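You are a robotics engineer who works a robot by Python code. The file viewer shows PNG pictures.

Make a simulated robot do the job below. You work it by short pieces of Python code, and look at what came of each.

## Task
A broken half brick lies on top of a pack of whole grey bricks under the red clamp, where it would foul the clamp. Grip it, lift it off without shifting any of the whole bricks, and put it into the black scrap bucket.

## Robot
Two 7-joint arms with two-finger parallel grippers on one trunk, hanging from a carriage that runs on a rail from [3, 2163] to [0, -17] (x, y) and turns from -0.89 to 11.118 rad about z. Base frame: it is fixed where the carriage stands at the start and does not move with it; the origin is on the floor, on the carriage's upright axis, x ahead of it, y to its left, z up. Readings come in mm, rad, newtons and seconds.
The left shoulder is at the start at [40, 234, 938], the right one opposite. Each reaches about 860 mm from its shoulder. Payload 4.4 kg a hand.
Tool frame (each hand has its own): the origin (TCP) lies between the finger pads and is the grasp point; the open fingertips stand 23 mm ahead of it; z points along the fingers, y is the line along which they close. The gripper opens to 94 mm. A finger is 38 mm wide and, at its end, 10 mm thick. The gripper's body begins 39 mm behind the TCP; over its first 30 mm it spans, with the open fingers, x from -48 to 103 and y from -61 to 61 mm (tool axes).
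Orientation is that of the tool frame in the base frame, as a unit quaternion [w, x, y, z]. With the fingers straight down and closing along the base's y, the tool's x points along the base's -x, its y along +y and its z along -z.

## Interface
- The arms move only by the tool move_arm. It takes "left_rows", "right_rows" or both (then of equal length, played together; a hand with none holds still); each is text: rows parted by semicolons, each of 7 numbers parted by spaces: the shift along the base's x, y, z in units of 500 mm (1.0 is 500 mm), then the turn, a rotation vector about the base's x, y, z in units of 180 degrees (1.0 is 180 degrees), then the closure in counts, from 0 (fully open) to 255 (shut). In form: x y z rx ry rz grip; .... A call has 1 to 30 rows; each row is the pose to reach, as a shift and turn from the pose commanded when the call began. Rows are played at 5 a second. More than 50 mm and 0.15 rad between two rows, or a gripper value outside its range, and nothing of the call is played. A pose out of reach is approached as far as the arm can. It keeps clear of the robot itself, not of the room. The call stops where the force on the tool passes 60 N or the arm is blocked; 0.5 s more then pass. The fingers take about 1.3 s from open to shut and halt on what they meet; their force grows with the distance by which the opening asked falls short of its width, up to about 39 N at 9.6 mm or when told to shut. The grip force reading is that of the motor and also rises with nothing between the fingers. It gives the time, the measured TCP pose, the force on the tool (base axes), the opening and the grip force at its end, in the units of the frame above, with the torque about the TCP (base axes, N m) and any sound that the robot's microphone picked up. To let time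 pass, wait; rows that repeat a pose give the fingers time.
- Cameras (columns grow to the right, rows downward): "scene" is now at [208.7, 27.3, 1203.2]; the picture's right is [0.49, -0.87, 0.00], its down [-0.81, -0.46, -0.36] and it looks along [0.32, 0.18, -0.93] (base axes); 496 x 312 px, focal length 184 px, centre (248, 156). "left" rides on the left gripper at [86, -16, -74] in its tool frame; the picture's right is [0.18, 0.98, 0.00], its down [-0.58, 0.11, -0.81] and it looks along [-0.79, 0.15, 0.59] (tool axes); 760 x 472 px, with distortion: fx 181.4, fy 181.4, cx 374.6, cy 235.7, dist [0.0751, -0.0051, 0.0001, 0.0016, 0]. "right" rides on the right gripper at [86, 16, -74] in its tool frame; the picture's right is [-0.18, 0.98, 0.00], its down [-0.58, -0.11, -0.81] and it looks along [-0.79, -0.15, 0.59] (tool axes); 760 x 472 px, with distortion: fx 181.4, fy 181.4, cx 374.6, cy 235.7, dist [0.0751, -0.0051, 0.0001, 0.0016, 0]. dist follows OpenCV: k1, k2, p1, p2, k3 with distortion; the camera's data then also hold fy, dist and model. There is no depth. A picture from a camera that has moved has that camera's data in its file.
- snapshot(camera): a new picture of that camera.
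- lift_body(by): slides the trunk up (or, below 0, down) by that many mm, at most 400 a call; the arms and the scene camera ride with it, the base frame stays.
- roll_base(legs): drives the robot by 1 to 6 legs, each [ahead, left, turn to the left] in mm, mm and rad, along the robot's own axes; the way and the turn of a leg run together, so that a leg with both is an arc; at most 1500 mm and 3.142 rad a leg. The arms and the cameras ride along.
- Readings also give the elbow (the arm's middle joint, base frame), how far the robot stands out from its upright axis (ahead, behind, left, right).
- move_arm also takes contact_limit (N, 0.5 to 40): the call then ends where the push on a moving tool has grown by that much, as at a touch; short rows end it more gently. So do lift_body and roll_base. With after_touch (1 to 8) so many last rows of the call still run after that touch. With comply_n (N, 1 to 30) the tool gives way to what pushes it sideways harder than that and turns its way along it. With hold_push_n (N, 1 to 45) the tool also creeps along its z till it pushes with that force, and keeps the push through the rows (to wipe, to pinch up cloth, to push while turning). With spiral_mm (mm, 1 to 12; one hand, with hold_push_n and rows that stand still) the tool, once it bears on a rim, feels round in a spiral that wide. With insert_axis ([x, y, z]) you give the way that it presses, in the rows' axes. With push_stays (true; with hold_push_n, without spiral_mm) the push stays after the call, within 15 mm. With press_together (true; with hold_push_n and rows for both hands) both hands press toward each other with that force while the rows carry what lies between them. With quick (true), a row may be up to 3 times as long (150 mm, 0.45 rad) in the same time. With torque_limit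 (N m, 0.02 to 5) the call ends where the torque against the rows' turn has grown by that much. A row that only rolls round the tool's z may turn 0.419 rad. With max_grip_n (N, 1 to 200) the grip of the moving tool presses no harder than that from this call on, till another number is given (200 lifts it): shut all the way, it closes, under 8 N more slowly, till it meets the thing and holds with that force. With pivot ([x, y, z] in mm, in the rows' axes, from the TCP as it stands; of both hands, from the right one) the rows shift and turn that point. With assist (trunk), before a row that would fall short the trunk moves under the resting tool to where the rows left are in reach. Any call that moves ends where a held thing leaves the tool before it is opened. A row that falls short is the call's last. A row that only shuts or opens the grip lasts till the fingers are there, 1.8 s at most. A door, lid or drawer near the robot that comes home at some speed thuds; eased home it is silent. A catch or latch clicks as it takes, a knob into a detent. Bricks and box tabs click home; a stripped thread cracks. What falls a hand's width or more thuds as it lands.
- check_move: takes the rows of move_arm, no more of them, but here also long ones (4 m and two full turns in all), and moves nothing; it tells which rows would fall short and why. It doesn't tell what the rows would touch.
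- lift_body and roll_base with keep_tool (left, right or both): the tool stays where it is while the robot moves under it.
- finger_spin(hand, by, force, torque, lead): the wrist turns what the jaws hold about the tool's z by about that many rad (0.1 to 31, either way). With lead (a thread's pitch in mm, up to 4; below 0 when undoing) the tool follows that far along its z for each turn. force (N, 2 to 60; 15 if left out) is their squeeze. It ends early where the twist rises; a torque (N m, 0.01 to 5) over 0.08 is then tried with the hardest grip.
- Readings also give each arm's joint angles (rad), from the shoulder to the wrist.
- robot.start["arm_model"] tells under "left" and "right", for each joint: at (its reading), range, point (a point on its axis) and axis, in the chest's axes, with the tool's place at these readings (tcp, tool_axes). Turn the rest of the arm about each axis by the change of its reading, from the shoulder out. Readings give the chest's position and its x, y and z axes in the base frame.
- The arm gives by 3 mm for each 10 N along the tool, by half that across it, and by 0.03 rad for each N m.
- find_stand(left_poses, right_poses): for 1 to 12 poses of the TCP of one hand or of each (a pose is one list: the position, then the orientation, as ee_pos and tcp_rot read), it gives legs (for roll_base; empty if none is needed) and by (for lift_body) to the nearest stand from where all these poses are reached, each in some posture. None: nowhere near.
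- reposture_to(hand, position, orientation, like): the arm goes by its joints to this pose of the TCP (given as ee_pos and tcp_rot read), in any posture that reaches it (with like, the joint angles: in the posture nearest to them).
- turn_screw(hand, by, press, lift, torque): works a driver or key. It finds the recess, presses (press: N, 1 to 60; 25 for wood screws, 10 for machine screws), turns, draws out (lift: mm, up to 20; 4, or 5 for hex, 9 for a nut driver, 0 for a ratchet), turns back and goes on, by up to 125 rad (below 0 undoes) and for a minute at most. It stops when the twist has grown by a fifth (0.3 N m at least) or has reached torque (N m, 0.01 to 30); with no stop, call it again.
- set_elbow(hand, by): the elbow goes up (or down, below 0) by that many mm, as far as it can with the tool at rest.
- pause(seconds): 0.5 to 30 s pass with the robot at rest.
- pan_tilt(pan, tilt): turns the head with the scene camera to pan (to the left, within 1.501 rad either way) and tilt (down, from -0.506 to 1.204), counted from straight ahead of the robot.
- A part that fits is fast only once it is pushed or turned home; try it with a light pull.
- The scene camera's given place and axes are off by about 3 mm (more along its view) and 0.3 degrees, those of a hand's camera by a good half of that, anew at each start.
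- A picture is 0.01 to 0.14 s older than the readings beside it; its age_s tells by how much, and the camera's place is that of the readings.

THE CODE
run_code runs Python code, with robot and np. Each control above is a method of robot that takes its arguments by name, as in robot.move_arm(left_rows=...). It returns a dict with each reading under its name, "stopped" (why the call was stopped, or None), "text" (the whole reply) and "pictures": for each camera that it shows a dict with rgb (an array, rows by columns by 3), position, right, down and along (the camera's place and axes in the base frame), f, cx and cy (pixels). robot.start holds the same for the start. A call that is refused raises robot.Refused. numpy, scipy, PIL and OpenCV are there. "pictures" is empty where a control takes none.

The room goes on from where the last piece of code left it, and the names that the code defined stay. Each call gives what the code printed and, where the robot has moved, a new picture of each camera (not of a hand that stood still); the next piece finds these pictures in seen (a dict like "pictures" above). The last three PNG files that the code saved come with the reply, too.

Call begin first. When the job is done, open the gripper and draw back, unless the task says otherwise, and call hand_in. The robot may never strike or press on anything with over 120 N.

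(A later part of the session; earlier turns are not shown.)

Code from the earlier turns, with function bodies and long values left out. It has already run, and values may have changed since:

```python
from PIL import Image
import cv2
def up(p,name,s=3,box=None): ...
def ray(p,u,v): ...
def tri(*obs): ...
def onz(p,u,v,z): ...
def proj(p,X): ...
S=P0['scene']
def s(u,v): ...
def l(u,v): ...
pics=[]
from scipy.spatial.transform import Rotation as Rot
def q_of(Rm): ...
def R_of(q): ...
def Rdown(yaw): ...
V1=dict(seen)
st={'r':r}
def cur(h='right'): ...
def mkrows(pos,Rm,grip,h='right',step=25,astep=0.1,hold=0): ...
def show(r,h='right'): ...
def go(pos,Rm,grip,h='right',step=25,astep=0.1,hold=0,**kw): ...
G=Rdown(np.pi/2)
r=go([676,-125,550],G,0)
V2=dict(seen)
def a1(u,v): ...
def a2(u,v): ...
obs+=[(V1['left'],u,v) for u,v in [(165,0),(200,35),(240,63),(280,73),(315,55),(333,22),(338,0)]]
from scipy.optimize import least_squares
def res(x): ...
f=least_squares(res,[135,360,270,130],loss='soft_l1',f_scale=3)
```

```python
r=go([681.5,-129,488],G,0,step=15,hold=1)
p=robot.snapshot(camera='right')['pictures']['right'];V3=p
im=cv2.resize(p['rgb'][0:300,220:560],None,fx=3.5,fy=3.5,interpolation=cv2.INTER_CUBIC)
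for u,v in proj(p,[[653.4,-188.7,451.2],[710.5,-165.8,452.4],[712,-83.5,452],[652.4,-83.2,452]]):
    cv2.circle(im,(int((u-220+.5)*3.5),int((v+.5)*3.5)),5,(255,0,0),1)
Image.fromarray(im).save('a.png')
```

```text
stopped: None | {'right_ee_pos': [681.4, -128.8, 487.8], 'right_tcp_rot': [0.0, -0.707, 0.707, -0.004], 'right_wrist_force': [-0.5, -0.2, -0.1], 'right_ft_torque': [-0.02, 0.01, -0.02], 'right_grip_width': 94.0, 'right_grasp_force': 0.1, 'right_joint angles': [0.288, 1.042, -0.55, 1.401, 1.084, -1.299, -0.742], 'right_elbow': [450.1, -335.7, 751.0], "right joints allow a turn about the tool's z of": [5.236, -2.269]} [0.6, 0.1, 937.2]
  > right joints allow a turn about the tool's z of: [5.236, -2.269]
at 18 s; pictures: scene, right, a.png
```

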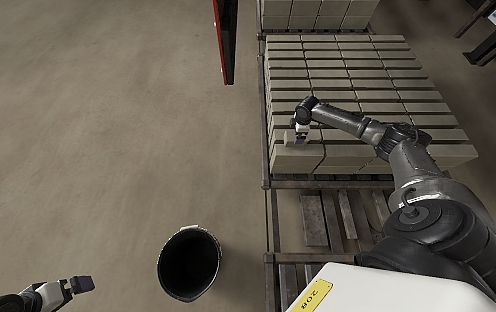

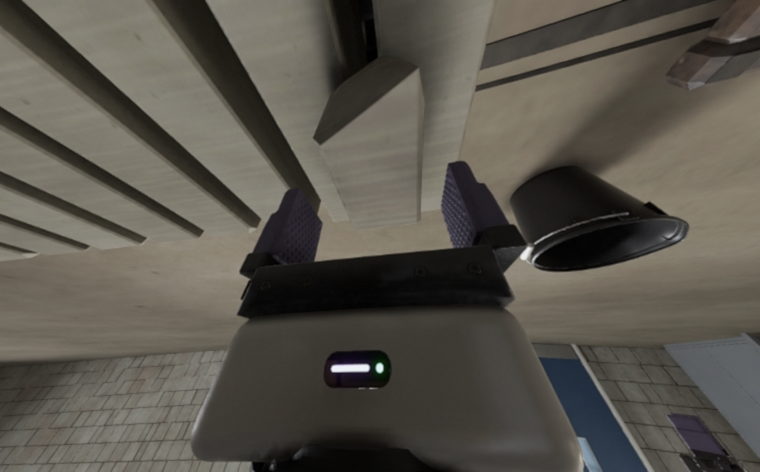

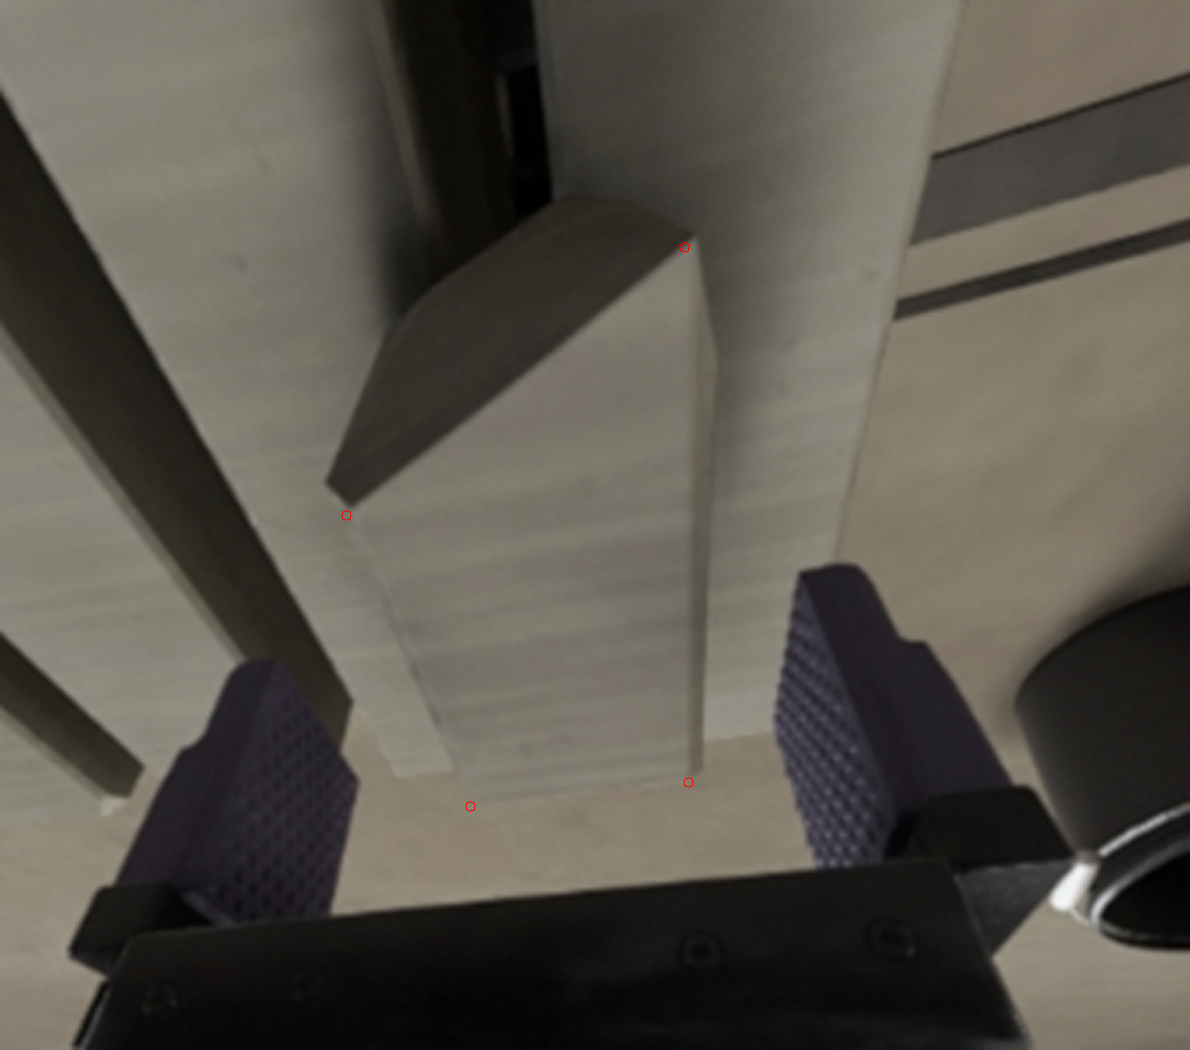

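```python
r=go([681.0,-130,426],G,0,step=10,hold=1,contact_limit=5)
```

```text
stopped: None | {'right_ee_pos': [682.1, -130.0, 425.1], 'right_tcp_rot': [0.0, -0.707, 0.707, 0.001], 'right_wrist_force': [0.1, -0.1, 0.6], 'right_ft_torque': [0.01, 0.0, 0.01], 'right_grip_width': 94.0, 'right_grasp_force': 0.1, 'right_joint angles': [0.297, 0.935, -0.583, 1.223, 1.042, -1.201, -0.827], 'right_elbow': [441.8, -313.0, 719.5], "right joints allow a turn about the tool's z of": [5.236, -2.269]} [0.6, 0.2, 937.2]
  > right joints allow a turn about the tool's z of: [5.236, -2.269]
at 21 s; pictures: scene, right
```

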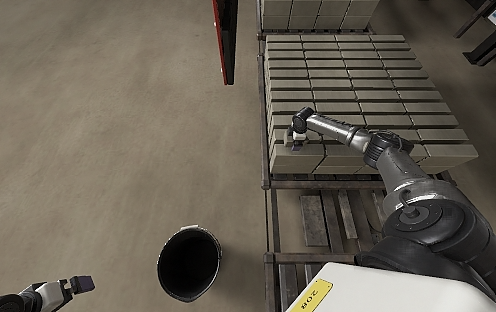

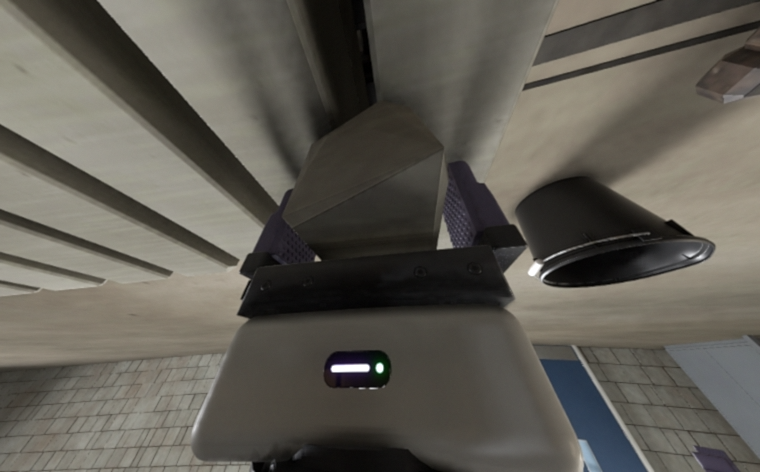

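```python
V4=dict(seen)
print(tri((V4['right'],444,150),a2(622,95)),tri((V4['right'],291,227),a2(267,437)))
r=robot.move_arm(right_rows='0 0 0 0 0 0 55;0 0 0 0 0 0 70;0 0 0 0 0 0 85;0 0 0 0 0 0 255;0 0 0 0 0 0 255;0 0 0 0 0 0 255');st['r']=r;show(r)
```

```text
(array([ 653.3, -189.3,  454.1]), [0.3, 0.3]) (array([ 710.7, -166. ,  452.5]), [0.3, 0.3])
stopped: None | {'right_ee_pos': [680.4, -130.4, 426.8], 'right_tcp_rot': [0.0, -0.707, 0.707, 0.001], 'right_wrist_force': [0.8, 0.3, -0.8], 'right_mean force': [-0.27, 0.05, 0.19], 'right_ft_torque': [-0.09, 0.05, -0.07], 'right_grip_width': 65.9, 'right_grasp_force': 38.6, 'right_joint angles': [0.295, 0.937, -0.583, 1.227, 1.042, -1.203, -0.826], 'right_elbow': [445.0, -316.2, 719.0], "right joints allow a turn about the tool's z of": [5.236, -2.269]} [0.5, 0.1, 937.2]
  > right joints allow a turn about the tool's z of: [5.236, -2.269]
at 23 s; pictures: scene, right
```

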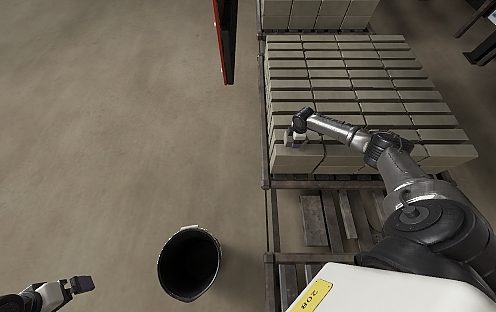

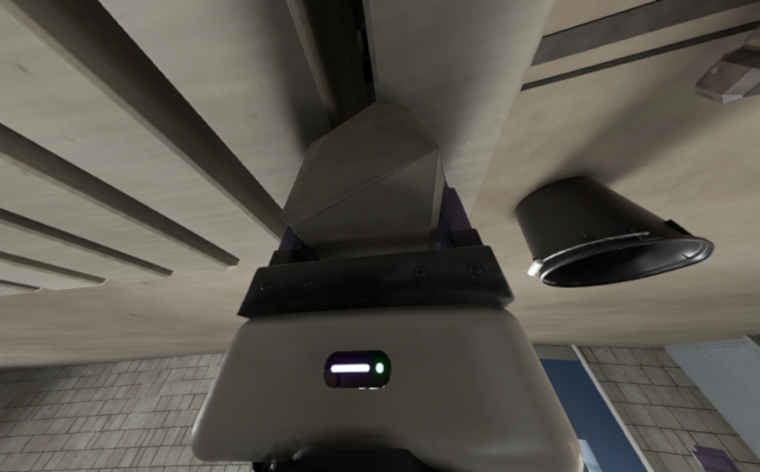

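```python
V5=dict(seen)
rows=';'.join(f'0 0 {z/500:.4f} 0 0 0 255' for z in (2,4,7,10,14,19,24,30,30,30))
r=robot.move_arm(right_rows=rows);st['r']=r;show(r)
```

```text
stopped: None | {'right_ee_pos': [680.3, -129.8, 454.8], 'right_tcp_rot': [0.0, -0.707, 0.707, 0.001], 'right_wrist_force': [0.3, -0.7, -6.7], 'right_mean force': [0.35, -0.06, -7.15], 'right_ft_torque': [0.03, -0.02, -0.03], 'right_grip_width': 65.9, 'right_grasp_force': 38.6, 'right_joint angles': [0.288, 0.99, -0.564, 1.312, 1.065, -1.25, -0.789], 'right_elbow': [448.1, -326.9, 734.9], "right joints allow a turn about the tool's z of": [5.236, -2.269]} [-0.8, 0.9, 939.5]
  > right joints allow a turn about the tool's z of: [5.236, -2.269]
at 26 s; pictures: scene, right
```

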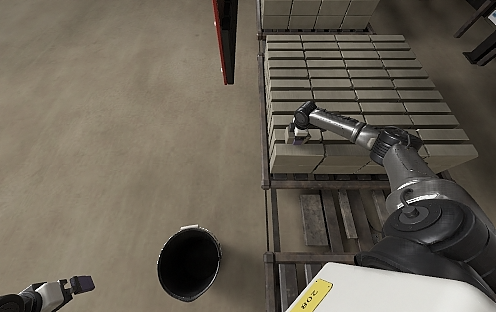

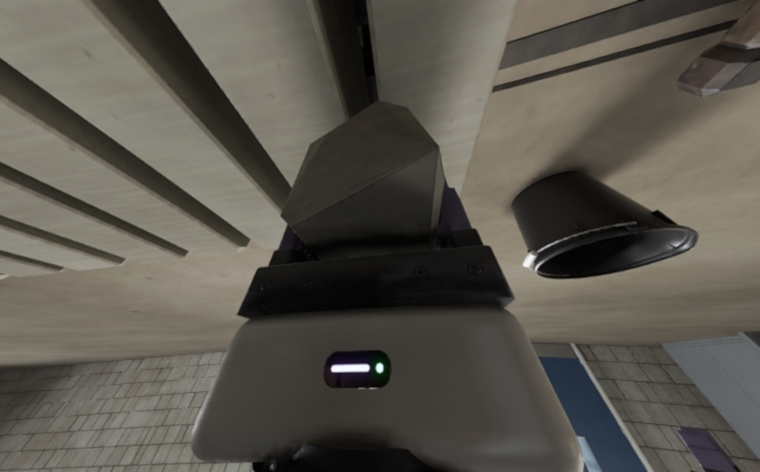

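```python
r=go([680,-130,530],G,255,step=15)
print(robot.check_move(right_rows=mkrows([430,-130,530],G,255,step=20))['text'])
r=go([430,-130,530],G,255,step=20,hold=1)
```

```text
stopped: None | {'right_ee_pos': [683.0, -131.3, 532.3], 'right_tcp_rot': [0.0, -0.707, 0.707, 0.001], 'right_wrist_force': [0.4, 0.2, -7.1], 'right_ft_torque': [0.02, 0.0, 0.02], 'right_grip_width': 65.9, 'right_grasp_force': 38.5, 'right_joint angles': [0.284, 1.115, -0.511, 1.497, 1.141, -1.363, -0.71], 'right_elbow': [454.1, -349.6, 776.1], "right joints allow a turn about the tool's z of": [5.236, -2.269]} [-0.7, 0.8, 939.4]
  > right joints allow a turn about the tool's z of: [5.236, -2.269]
every row is in reach
stopped: None | {'right_ee_pos': [429.8, -131.7, 529.9], 'right_tcp_rot': [0.0, -0.707, 0.707, 0.001], 'right_wrist_force': [0.5, -0.4, -6.9], 'right_ft_torque': [-0.01, -0.03, -0.01], 'right_grip_width': 65.9, 'right_grasp_force': 39.0, 'right_joint angles': [-0.234, 1.347, -0.552, 2.29, 0.84, -1.18, 0.045], 'right_elbow': [420.7, -428.3, 835.7], "right joints allow a turn about the tool's z of": [4.014, -3.142]} [-0.4, 0.9, 939.5]
  > right joints allow a turn about the tool's z of: [4.014, -3.142]
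at 31 s; pictures: scene, right
```

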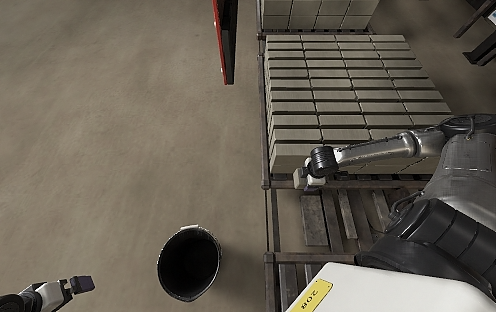

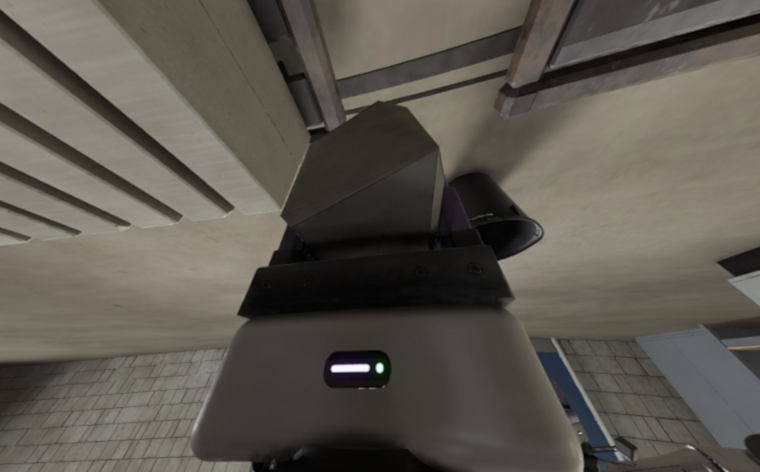

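```python
r=robot.roll_base(legs=[[0,0,-0.711]]);st['r']=r;show(r);print(r['robot x, y, heading'],r['stands out'])
if r['stopped'] is None:
    r=robot.roll_base(legs=[[0,630,0]]);st['r']=r;show(r);print(r['robot x, y, heading'],r['stands out'])
r=robot.pan_tilt(pan=-1.3,tilt=1.2);st['r']=r
```

```text
stopped: None | {'right_ee_pos': [244.4, -375.5, 529.8], 'right_tcp_rot': [-0.001, -0.422, 0.907, 0.001], 'right_wrist_force': [0.6, -0.5, -6.7], 'right_ft_torque': [-0.03, -0.01, 0.01], 'right_grip_width': 65.9, 'right_grasp_force': 39.0, 'right_joint angles': [-0.234, 1.349, -0.553, 2.29, 0.838, -1.178, 0.047], 'right_elbow': [46.9, -596.6, 834.8]} [-0.0, 1.1, 938.5]
[0.4, 0.1, 0.011] [477.0, 94.0, 619.0, 673.0]
stopped: None | {'right_ee_pos': [243.4, 246.1, 529.5], 'right_tcp_rot': [-0.001, -0.419, 0.908, 0.001], 'right_wrist_force': [-0.9, -0.2, -6.6], 'right_ft_torque': [0.01, 0.02, -0.02], 'right_grip_width': 65.9, 'right_grasp_force': 39.0, 'right_joint angles': [-0.236, 1.349, -0.552, 2.29, 0.838, -1.178, 0.047], 'right_elbow': [49.7, 26.4, 833.5]} [0.3, 623.6, 937.6]
[-2.4, 626.9, 0.008] [477.0, 94.0, 619.0, 673.0]
at 38 s; pictures: scene, right, left
```

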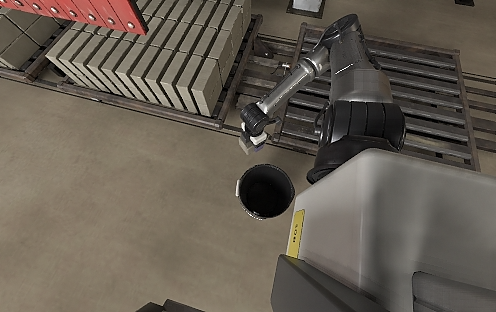

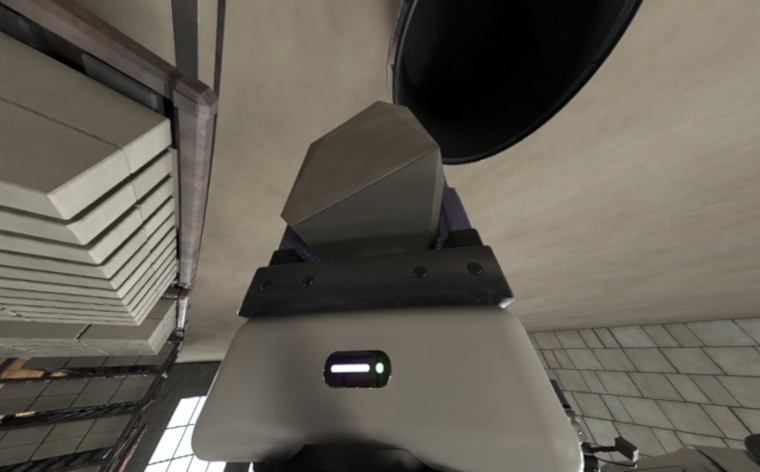

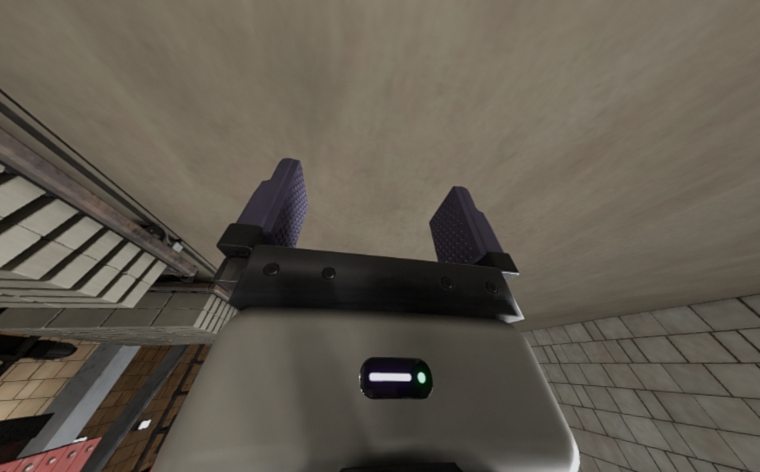

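```python
V6=dict(seen)
def circ(c,rad,z): 
    t=np.linspace(0,2*np.pi,60);return np.c_[c[0]+rad*np.cos(t),c[1]+rad*np.sin(t),np.full(60,z)]
def over(p,box,sc,name,curves,gam=0.6):
    im=(255*(p['rgb'][box[1]:box[3],box[0]:box[2]]/255.)**gam).astype(np.uint8)
    im=cv2.resize(im,None,fx=sc,fy=sc,interpolation=cv2.INTER_CUBIC)
    for cv,col in curves:
        for u,v in proj(p,cv):
            if abs(u)<3000 and abs(v)<3000: cv2.circle(im,(int((u-box[0]+.5)*sc),int((v-box[1]+.5)*sc)),2,col,-1)
    Image.fromarray(im).save(name)
cs=[(circ((133,371),140,256),(255,0,0)),(circ((135,372),103,5),(0,255,0))]
over(V6['scene'],(210,110,330,240),7,'a.png',cs)
over(V6['right'],(360,0,680,200),3.5,'b.png',cs)
r=robot.lift_body(by=-75);st['r']=r;show(r)
B=np.array([134.,372.])
GB=Rdown(0.865)
T=B-20*GB[:2,0];print(T)
p,_=cur()
def rowsvia(pts,Rm,grip):
    p,Rc=cur();rv=Rot.from_matrix(Rm@Rc.T).as_rotvec()
    return ';'.join(' '.join(f'{x:.5f}' for x in [*((np.array(q)-p)/500),*(rv/np.pi)])+f' {grip}' for q in pts)
print(robot.check_move(right_rows=rowsvia([[*T,360],[*T,250],[*T,150],[*T,80],[*T,35]],GB,255))['text'])
```

```text
stopped: None | {'right_ee_pos': [244.2, 244.9, 456.6], 'right_tcp_rot': [-0.001, -0.419, 0.908, 0.001], 'right_wrist_force': [0.6, 0.2, -7.0], 'right_ft_torque': [-0.04, 0.01, 0.04], 'right_grip_width': 65.9, 'right_grasp_force': 39.2, 'right_joint angles': [-0.241, 1.353, -0.545, 2.292, 0.841, -1.178, 0.045], 'right_elbow': [46.1, 26.7, 763.5]} [1.0, 625.1, 862.5]
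[146.97280231 387.22190527]
every row is in reach
at 40 s; pictures: scene, right, left, a.png, b.png
```

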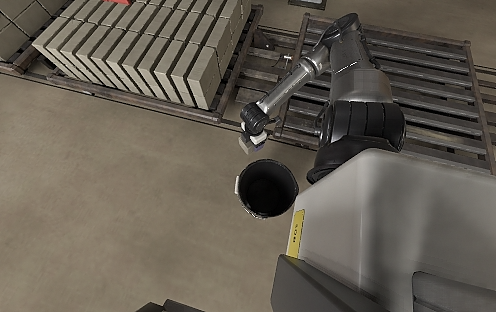

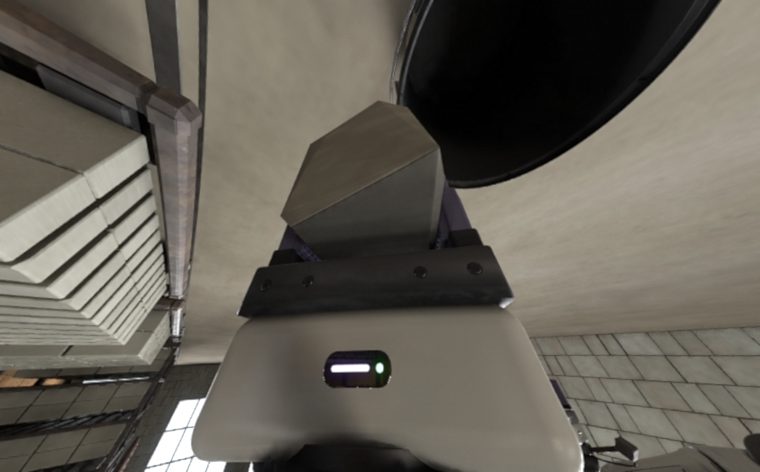

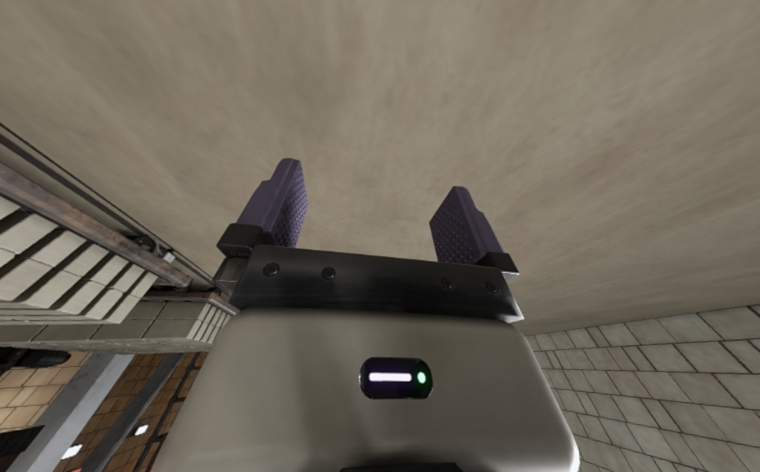

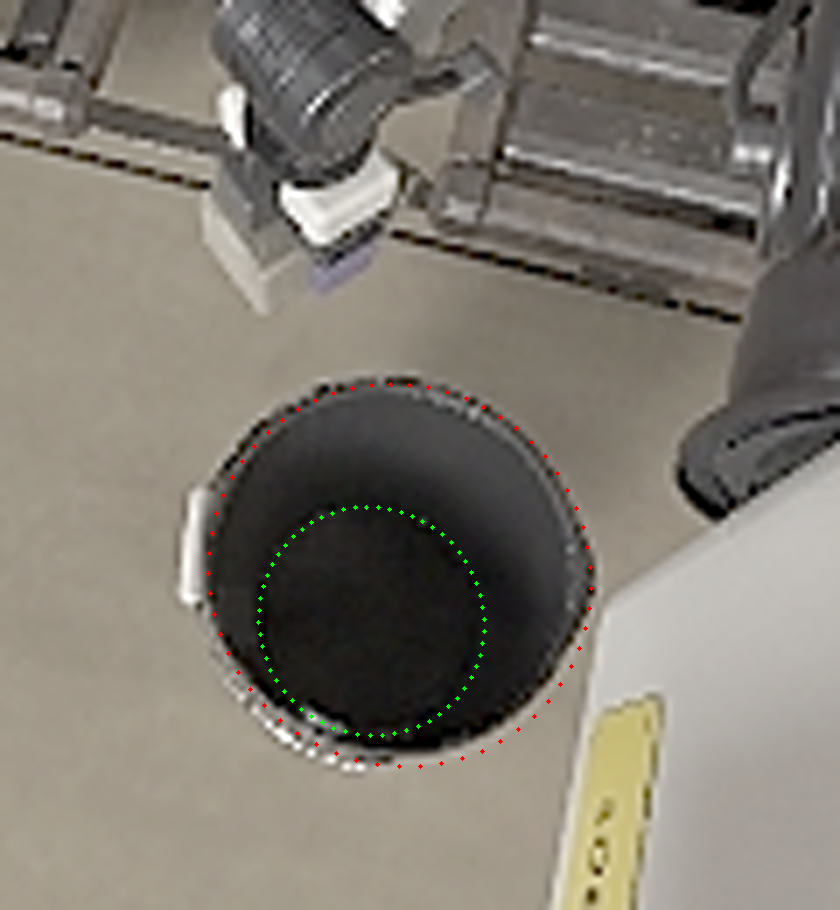

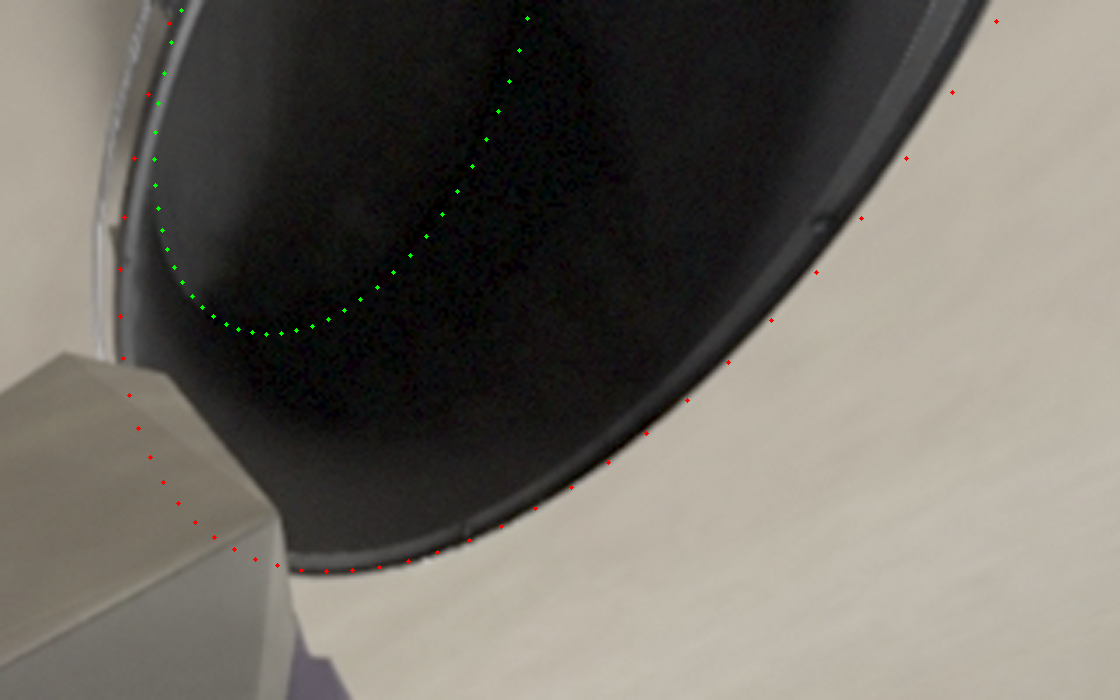

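```python
B=np.array([137.,369.]);T=B-20*GB[:2,0]
r=go([*T,350],GB,255,step=15,hold=1)
```

```text
stopped: None | {'right_ee_pos': [148.1, 386.1, 347.8], 'right_tcp_rot': [-0.001, -0.419, 0.908, 0.001], 'right_wrist_force': [-0.6, 0.7, -7.7], 'right_ft_torque': [-0.01, -0.02, 0.0], 'right_grip_width': 65.9, 'right_grasp_force': 39.6, 'right_joint angles': [-0.307, 0.859, -0.827, 2.224, 0.278, -1.361, 0.173], 'right_elbow': [-16.7, 118.7, 605.7], "right joints allow a turn about the tool's z of": [3.142, -4.189]} [-0.0, 623.2, 862.5]
  > right joints allow a turn about the tool's z of: [3.142, -4.189]
at 43 s; pictures: scene, right
```

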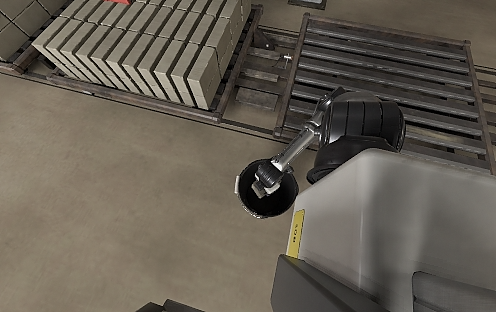

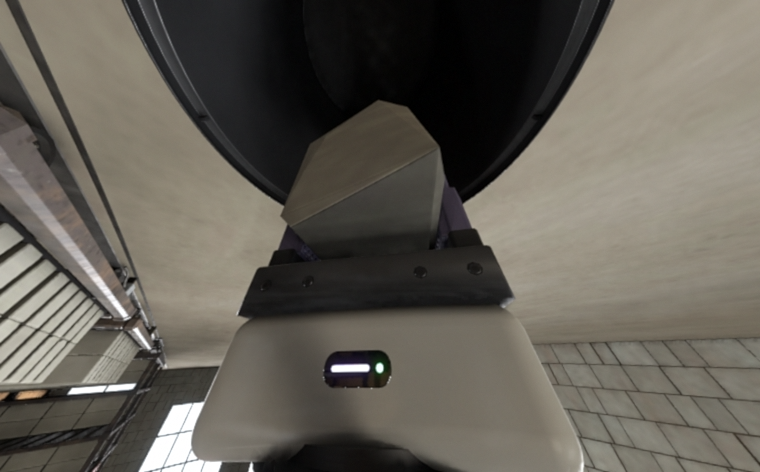

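```python
r=go([*T,150],GB,255,step=15,hold=1,contact_limit=5)
p=robot.snapshot(camera='scene')['pictures']['scene']
over(p,(200,110,340,240),7,'a.png',[])
```

```text
stopped: None | {'right_ee_pos': [149.4, 382.4, 151.1], 'right_tcp_rot': [-0.001, -0.419, 0.908, 0.001], 'right_wrist_force': [1.3, -0.5, -7.5], 'right_ft_torque': [0.01, -0.01, 0.02], 'right_grip_width': 65.9, 'right_grasp_force': 38.5, 'right_joint angles': [-0.202, 0.583, -0.908, 1.48, 0.223, -0.902, 0.019], 'right_elbow': [-6.0, 203.7, 538.7], "right joints allow a turn about the tool's z of": [2.967, -4.363]} [-0.3, 623.6, 861.7]
  > right joints allow a turn about the tool's z of: [2.967, -4.363]
at 52 s; pictures: scene, right, a.png
```

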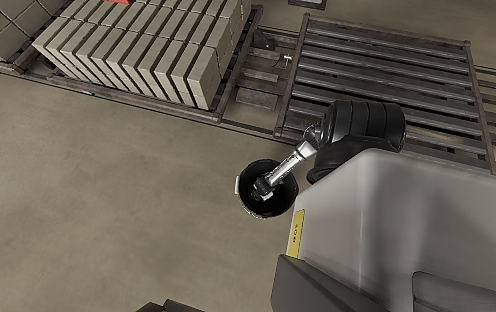

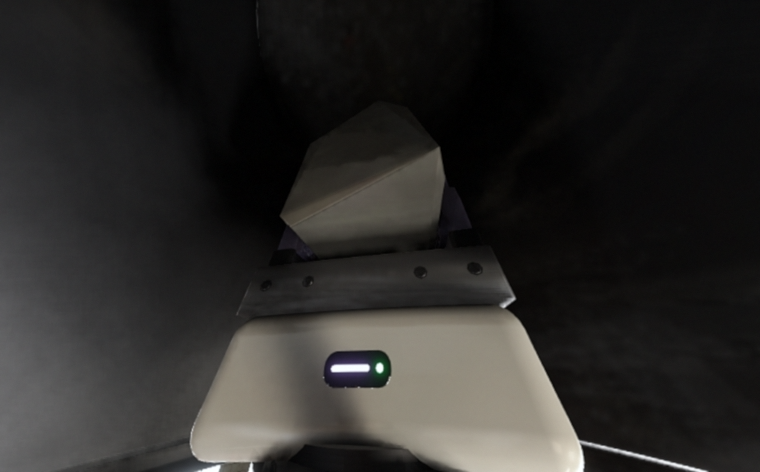

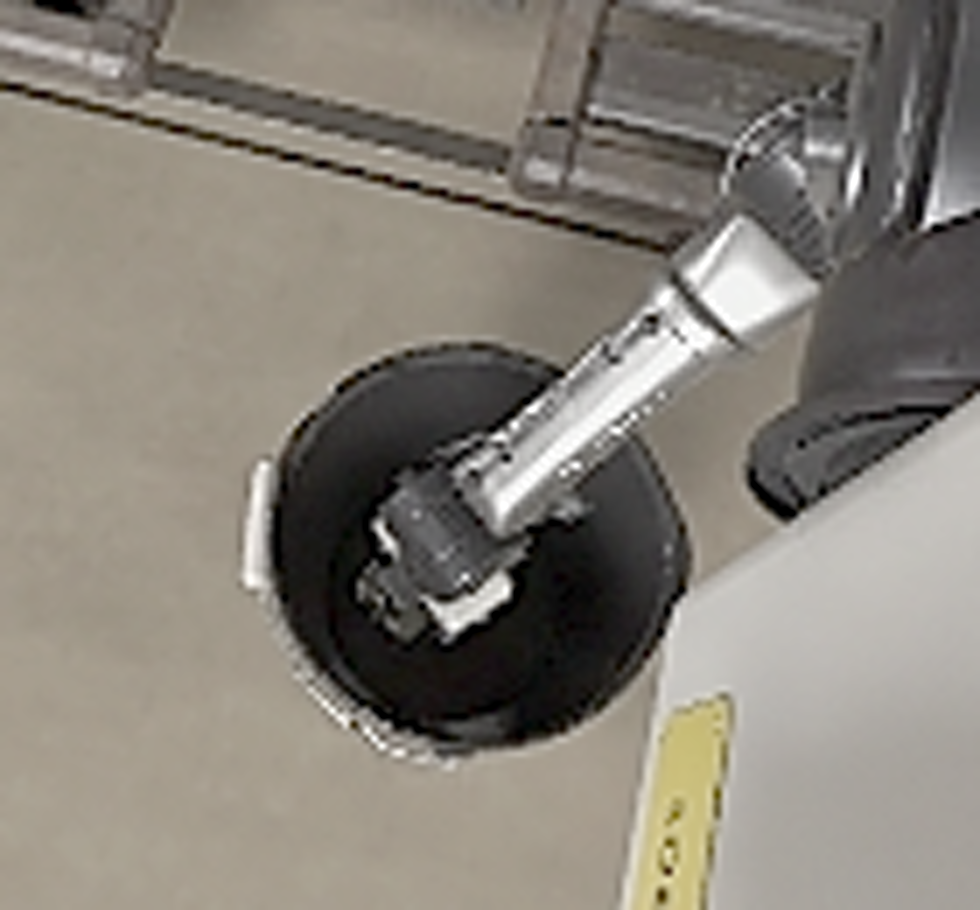

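```python
r=go([*T,62],GB,255,step=10,contact_limit=4)
if r['stopped'] is None:
    r=go([*T,30],GB,255,step=2,contact_limit=4)
r=robot.pause(seconds=0.6);st['r']=r;show(r)
```

```text
stopped: None | {'right_ee_pos': [151.8, 386.7, 62.3], 'right_tcp_rot': [0.003, -0.421, 0.907, -0.003], 'right_wrist_force': [0.9, 0.5, -6.8], 'right_ft_torque': [0.02, 0.0, 0.0], 'right_grip_width': 65.9, 'right_grasp_force': 39.0, 'right_joint angles': [-0.093, 0.38, -0.942, 0.979, 0.236, -0.625, -0.07], 'right_elbow': [28.7, 274.1, 504.1], "right joints allow a turn about the tool's z of": [3.316, -4.363]} [-0.3, 624.0, 861.7]
  > right joints allow a turn about the tool's z of: [3.316, -4.363]
stopped: stopped in row 15 (right hand): the force on the tool changed by as much as was asked; the commanded pose now lies on the row's line, as far along as the tool got | {'right_ee_pos': [150.0, 384.6, 36.7], 'right_tcp_rot': [0.001, -0.421, 0.907, -0.002], 'right_wrist_force': [0.0, 0.0, -7.2], 'right_ft_torque': [-0.02, 0.02, 0.0], 'right_grip_width': 65.9, 'right_grasp_force': 38.9, 'right_joint angles': [-0.044, 0.304, -0.956, 0.77, 0.272, -0.508, -0.119], 'right_elbow': [46.8, 298.4, 497.4], "right joints allow a turn about the tool's z of": [3.84, -4.363]} [-0.4, 623.7, 861.7]
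  > right joints allow a turn about the tool's z of: [3.84, -4.363]
  > stopped in row 15 (right hand): the force on the tool changed by as much as was asked; the commanded pose now lies on the row's line, as far along as the tool got
stopped: None | {'right_ee_pos': [150.9, 383.1, 36.0], 'right_tcp_rot': [0.001, -0.421, 0.907, -0.002], 'right_wrist_force': [0.0, 0.0, -6.9], 'right_mean force': [0.18, 0.27, -7.04], 'right_ft_torque': [-0.01, 0.02, 0.0], 'right_grip_width': 65.9, 'right_grasp_force': 38.0, 'right_joint angles': [-0.044, 0.305, -0.956, 0.771, 0.272, -0.51, -0.12], 'right_elbow': [43.9, 300.2, 498.3]} [-0.4, 623.7, 861.7]
at 60 s; pictures: scene, right
```

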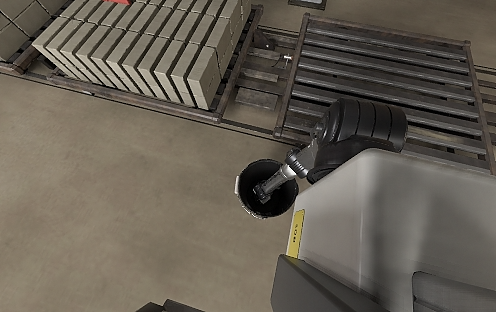

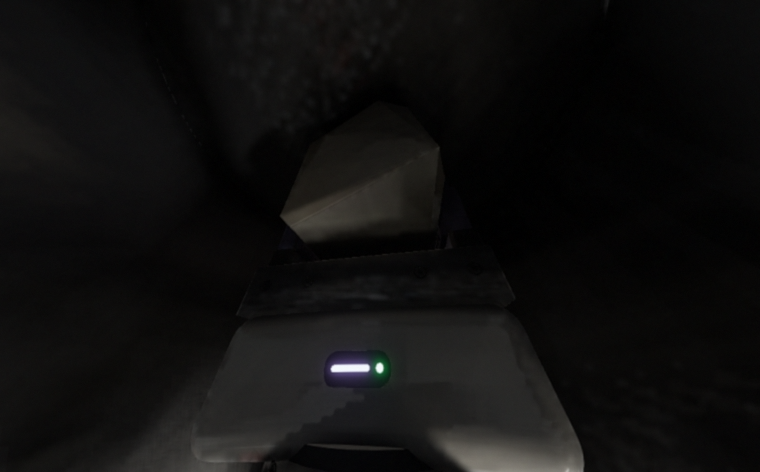

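```python
for i in range(4):
    r=robot.move_arm(right_rows='0 0 -0.002 0 0 0 255;0 0 -0.002 0 0 0 255;0 0 -0.002 0 0 0 255');st['r']=r
    fz=r.get('right_mean force',r['right_wrist_force']);print(r['right_ee_pos'],fz,r['right_ft_torque'],r['stopped'])
    if fz[2]>-3: break
```

```text
[150.9, 382.6, 35.6] [0.36, 0.15, -5.48] [0.02, 0.05, 0.01] None
[149.9, 381.5, 35.2] [-0.77, -0.15, 0.2] [0.04, 0.07, -0.03] None
at 62 s; pictures: scene
```

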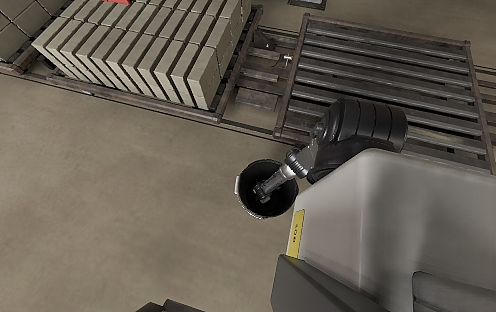

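```python
r=robot.move_arm(right_rows='0 0 0 0 0 0 15;0 0 0 0 0 0 15;0 0 0 0 0 0 15');st['r']=r;show(r)
if r['right_grip_width']>80:
    r=go([150,383,110],GB,15,step=10,contact_limit=5)
    V7=robot.snapshot(camera='right')['pictures']['right']
    over(V7,(150,0,600,330),2.4,'a.png',[],0.5)
    if r['stopped'] is None:
        r=go([150,383,370],GB,0,step=15,hold=1,contact_limit=6)
```

```text
stopped: None | {'right_ee_pos': [151.2, 382.6, 35.2], 'right_tcp_rot': [0.002, -0.421, 0.907, 0.0], 'right_wrist_force': [0.1, -0.8, -0.5], 'right_mean force': [-0.16, 0.1, -0.98], 'right_ft_torque': [0.0, 0.0, 0.01], 'right_grip_width': 89.0, 'right_grasp_force': 0.1, 'right_joint angles': [-0.038, 0.304, -0.96, 0.764, 0.288, -0.508, -0.131], 'right_elbow': [42.3, 300.5, 495.7], "right joints allow a turn about the tool's z of": [3.84, -4.363]} [-0.2, 623.4, 861.7]
  > right joints allow a turn about the tool's z of: [3.84, -4.363]
stopped: None | {'right_ee_pos': [149.5, 383.3, 110.0], 'right_tcp_rot': [-0.003, -0.418, 0.908, 0.0], 'right_wrist_force': [0.1, 0.4, 0.5], 'right_ft_torque': [-0.01, 0.01, 0.01], 'right_grip_width': 89.0, 'right_grasp_force': 0.0, 'right_joint angles': [-0.168, 0.496, -0.909, 1.278, 0.223, -0.794, -0.023], 'right_elbow': [1.9, 231.2, 521.7], "right joints allow a turn about the tool's z of": [2.967, -4.363]} [-0.3, 623.3, 861.8]
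  > right joints allow a turn about the tool's z of: [2.967, -4.363]
stopped: None | {'right_ee_pos': [149.3, 383.1, 367.8], 'right_tcp_rot': [-0.002, -0.418, 0.908, -0.001], 'right_wrist_force': [0.2, -0.4, -0.5], 'right_ft_torque': [0.0, -0.01, 0.03], 'right_grip_width': 94.0, 'right_grasp_force': 0.1, 'right_joint angles': [-0.332, 0.871, -0.782, 2.292, 0.293, -1.417, 0.171], 'right_elbow': [-18.8, 118.8, 612.2], "right joints allow a turn about the tool's z of": [3.142, -4.189]} [-0.2, 623.3, 861.7]
  > right joints allow a turn about the tool's z of: [3.142, -4.189]
at 78 s; pictures: scene, right, a.png
```

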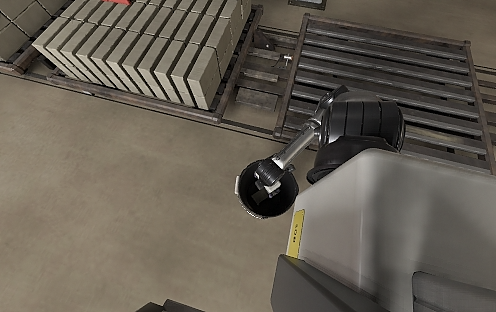

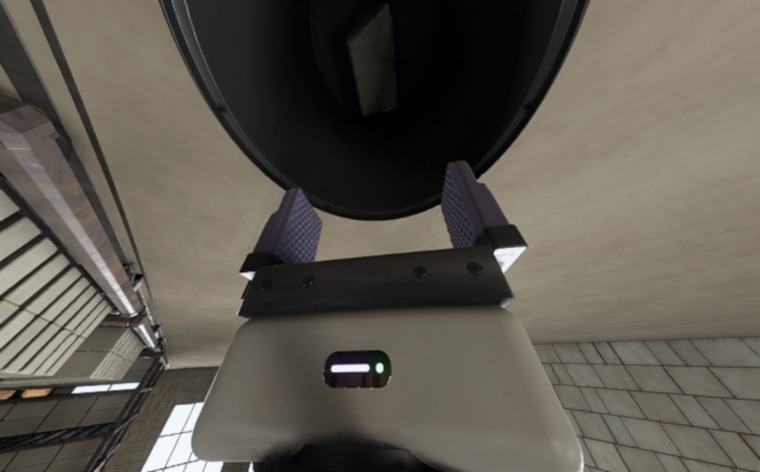

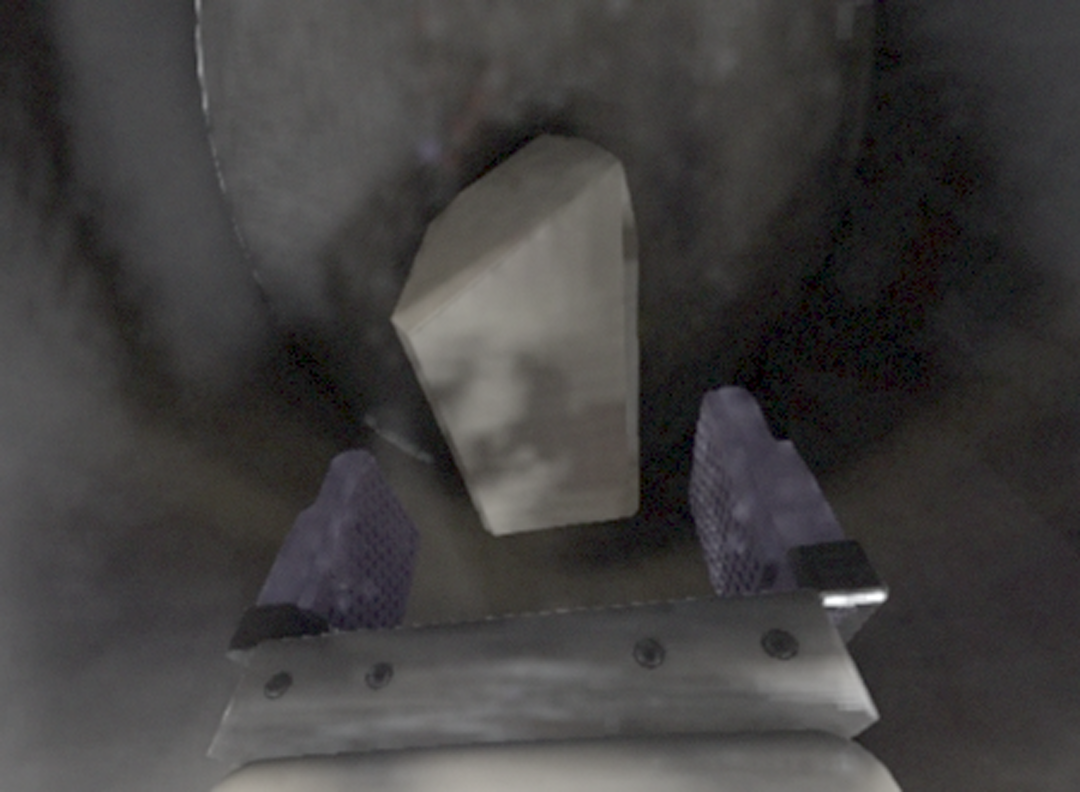

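```python
r=robot.lift_body(by=75);st['r']=r
r=go([330,270,540],GB,0,step=20)
r=robot.roll_base(legs=[[0,-624,0]]);st['r']=r;show(r);print(r['robot x, y, heading'])
r=robot.pan_tilt(pan=0.51,tilt=1.2)
E=robot.snapshot(camera='scene')['pictures']['scene'];print(E['position'],S['position'],E['along'],S['along'])
box=(140,20,496,260)
a=Image.fromarray(np.vstack([S['rgb'][box[1]:box[3],box[0]:box[2]],E['rgb'][box[1]:box[3],box[0]:box[2]]]))
a.resize((a.width*3,a.height*3),Image.BICUBIC).save('a.png')
over(E,(140,160,230,250),8,'b.png',[(circ((133,371),140,256),(255,0,0))])
r=robot.pan_tilt(pan=0,tilt=0.6)
E2=robot.snapshot(camera='scene')['pictures']['scene']
a=Image.fromarray(np.vstack([pics[0]['rgb'][135:312,230:496],E2['rgb'][135:312,230:496]]))
a.resize((a.width*4,a.height*4),Image.BICUBIC).save('c.png')
```

```text
stopped: None | {'right_ee_pos': [328.2, 271.7, 541.0], 'right_tcp_rot': [0.003, -0.423, 0.906, 0.001], 'right_wrist_force': [-0.2, 0.7, 0.3], 'right_ft_torque': [0.01, 0.0, -0.05], 'right_grip_width': 94.0, 'right_grasp_force': 0.1, 'right_joint angles': [0.051, 1.091, -0.538, 2.162, 0.908, -1.482, -0.099], 'right_elbow': [77.7, 63.9, 748.1], "right joints allow a turn about the tool's z of": [3.665, -2.967]} [1.5, 622.9, 935.7]
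  > right joints allow a turn about the tool's z of: [3.665, -2.967]
stopped: None | {'right_ee_pos': [325.9, -367.0, 540.6], 'right_tcp_rot': [0.001, -0.42, 0.908, 0.0], 'right_wrist_force': [-0.8, 0.4, 0.6], 'right_ft_torque': [0.02, -0.01, 0.03], 'right_grip_width': 94.0, 'right_grasp_force': 0.0, 'right_joint angles': [0.049, 1.091, -0.538, 2.162, 0.908, -1.48, -0.099], 'right_elbow': [78.0, -569.4, 746.8]} [-0.3, -15.5, 934.5]
[1.3, -10.0, 0.001]
[ 209.1   15.5 1200.3] [ 208.7   27.3 1203.2] [ 0.3174  0.1763 -0.9318] [ 0.3162  0.177  -0.932 ]
at 89 s; pictures: scene, right, left, a.png, b.png, c.png
```

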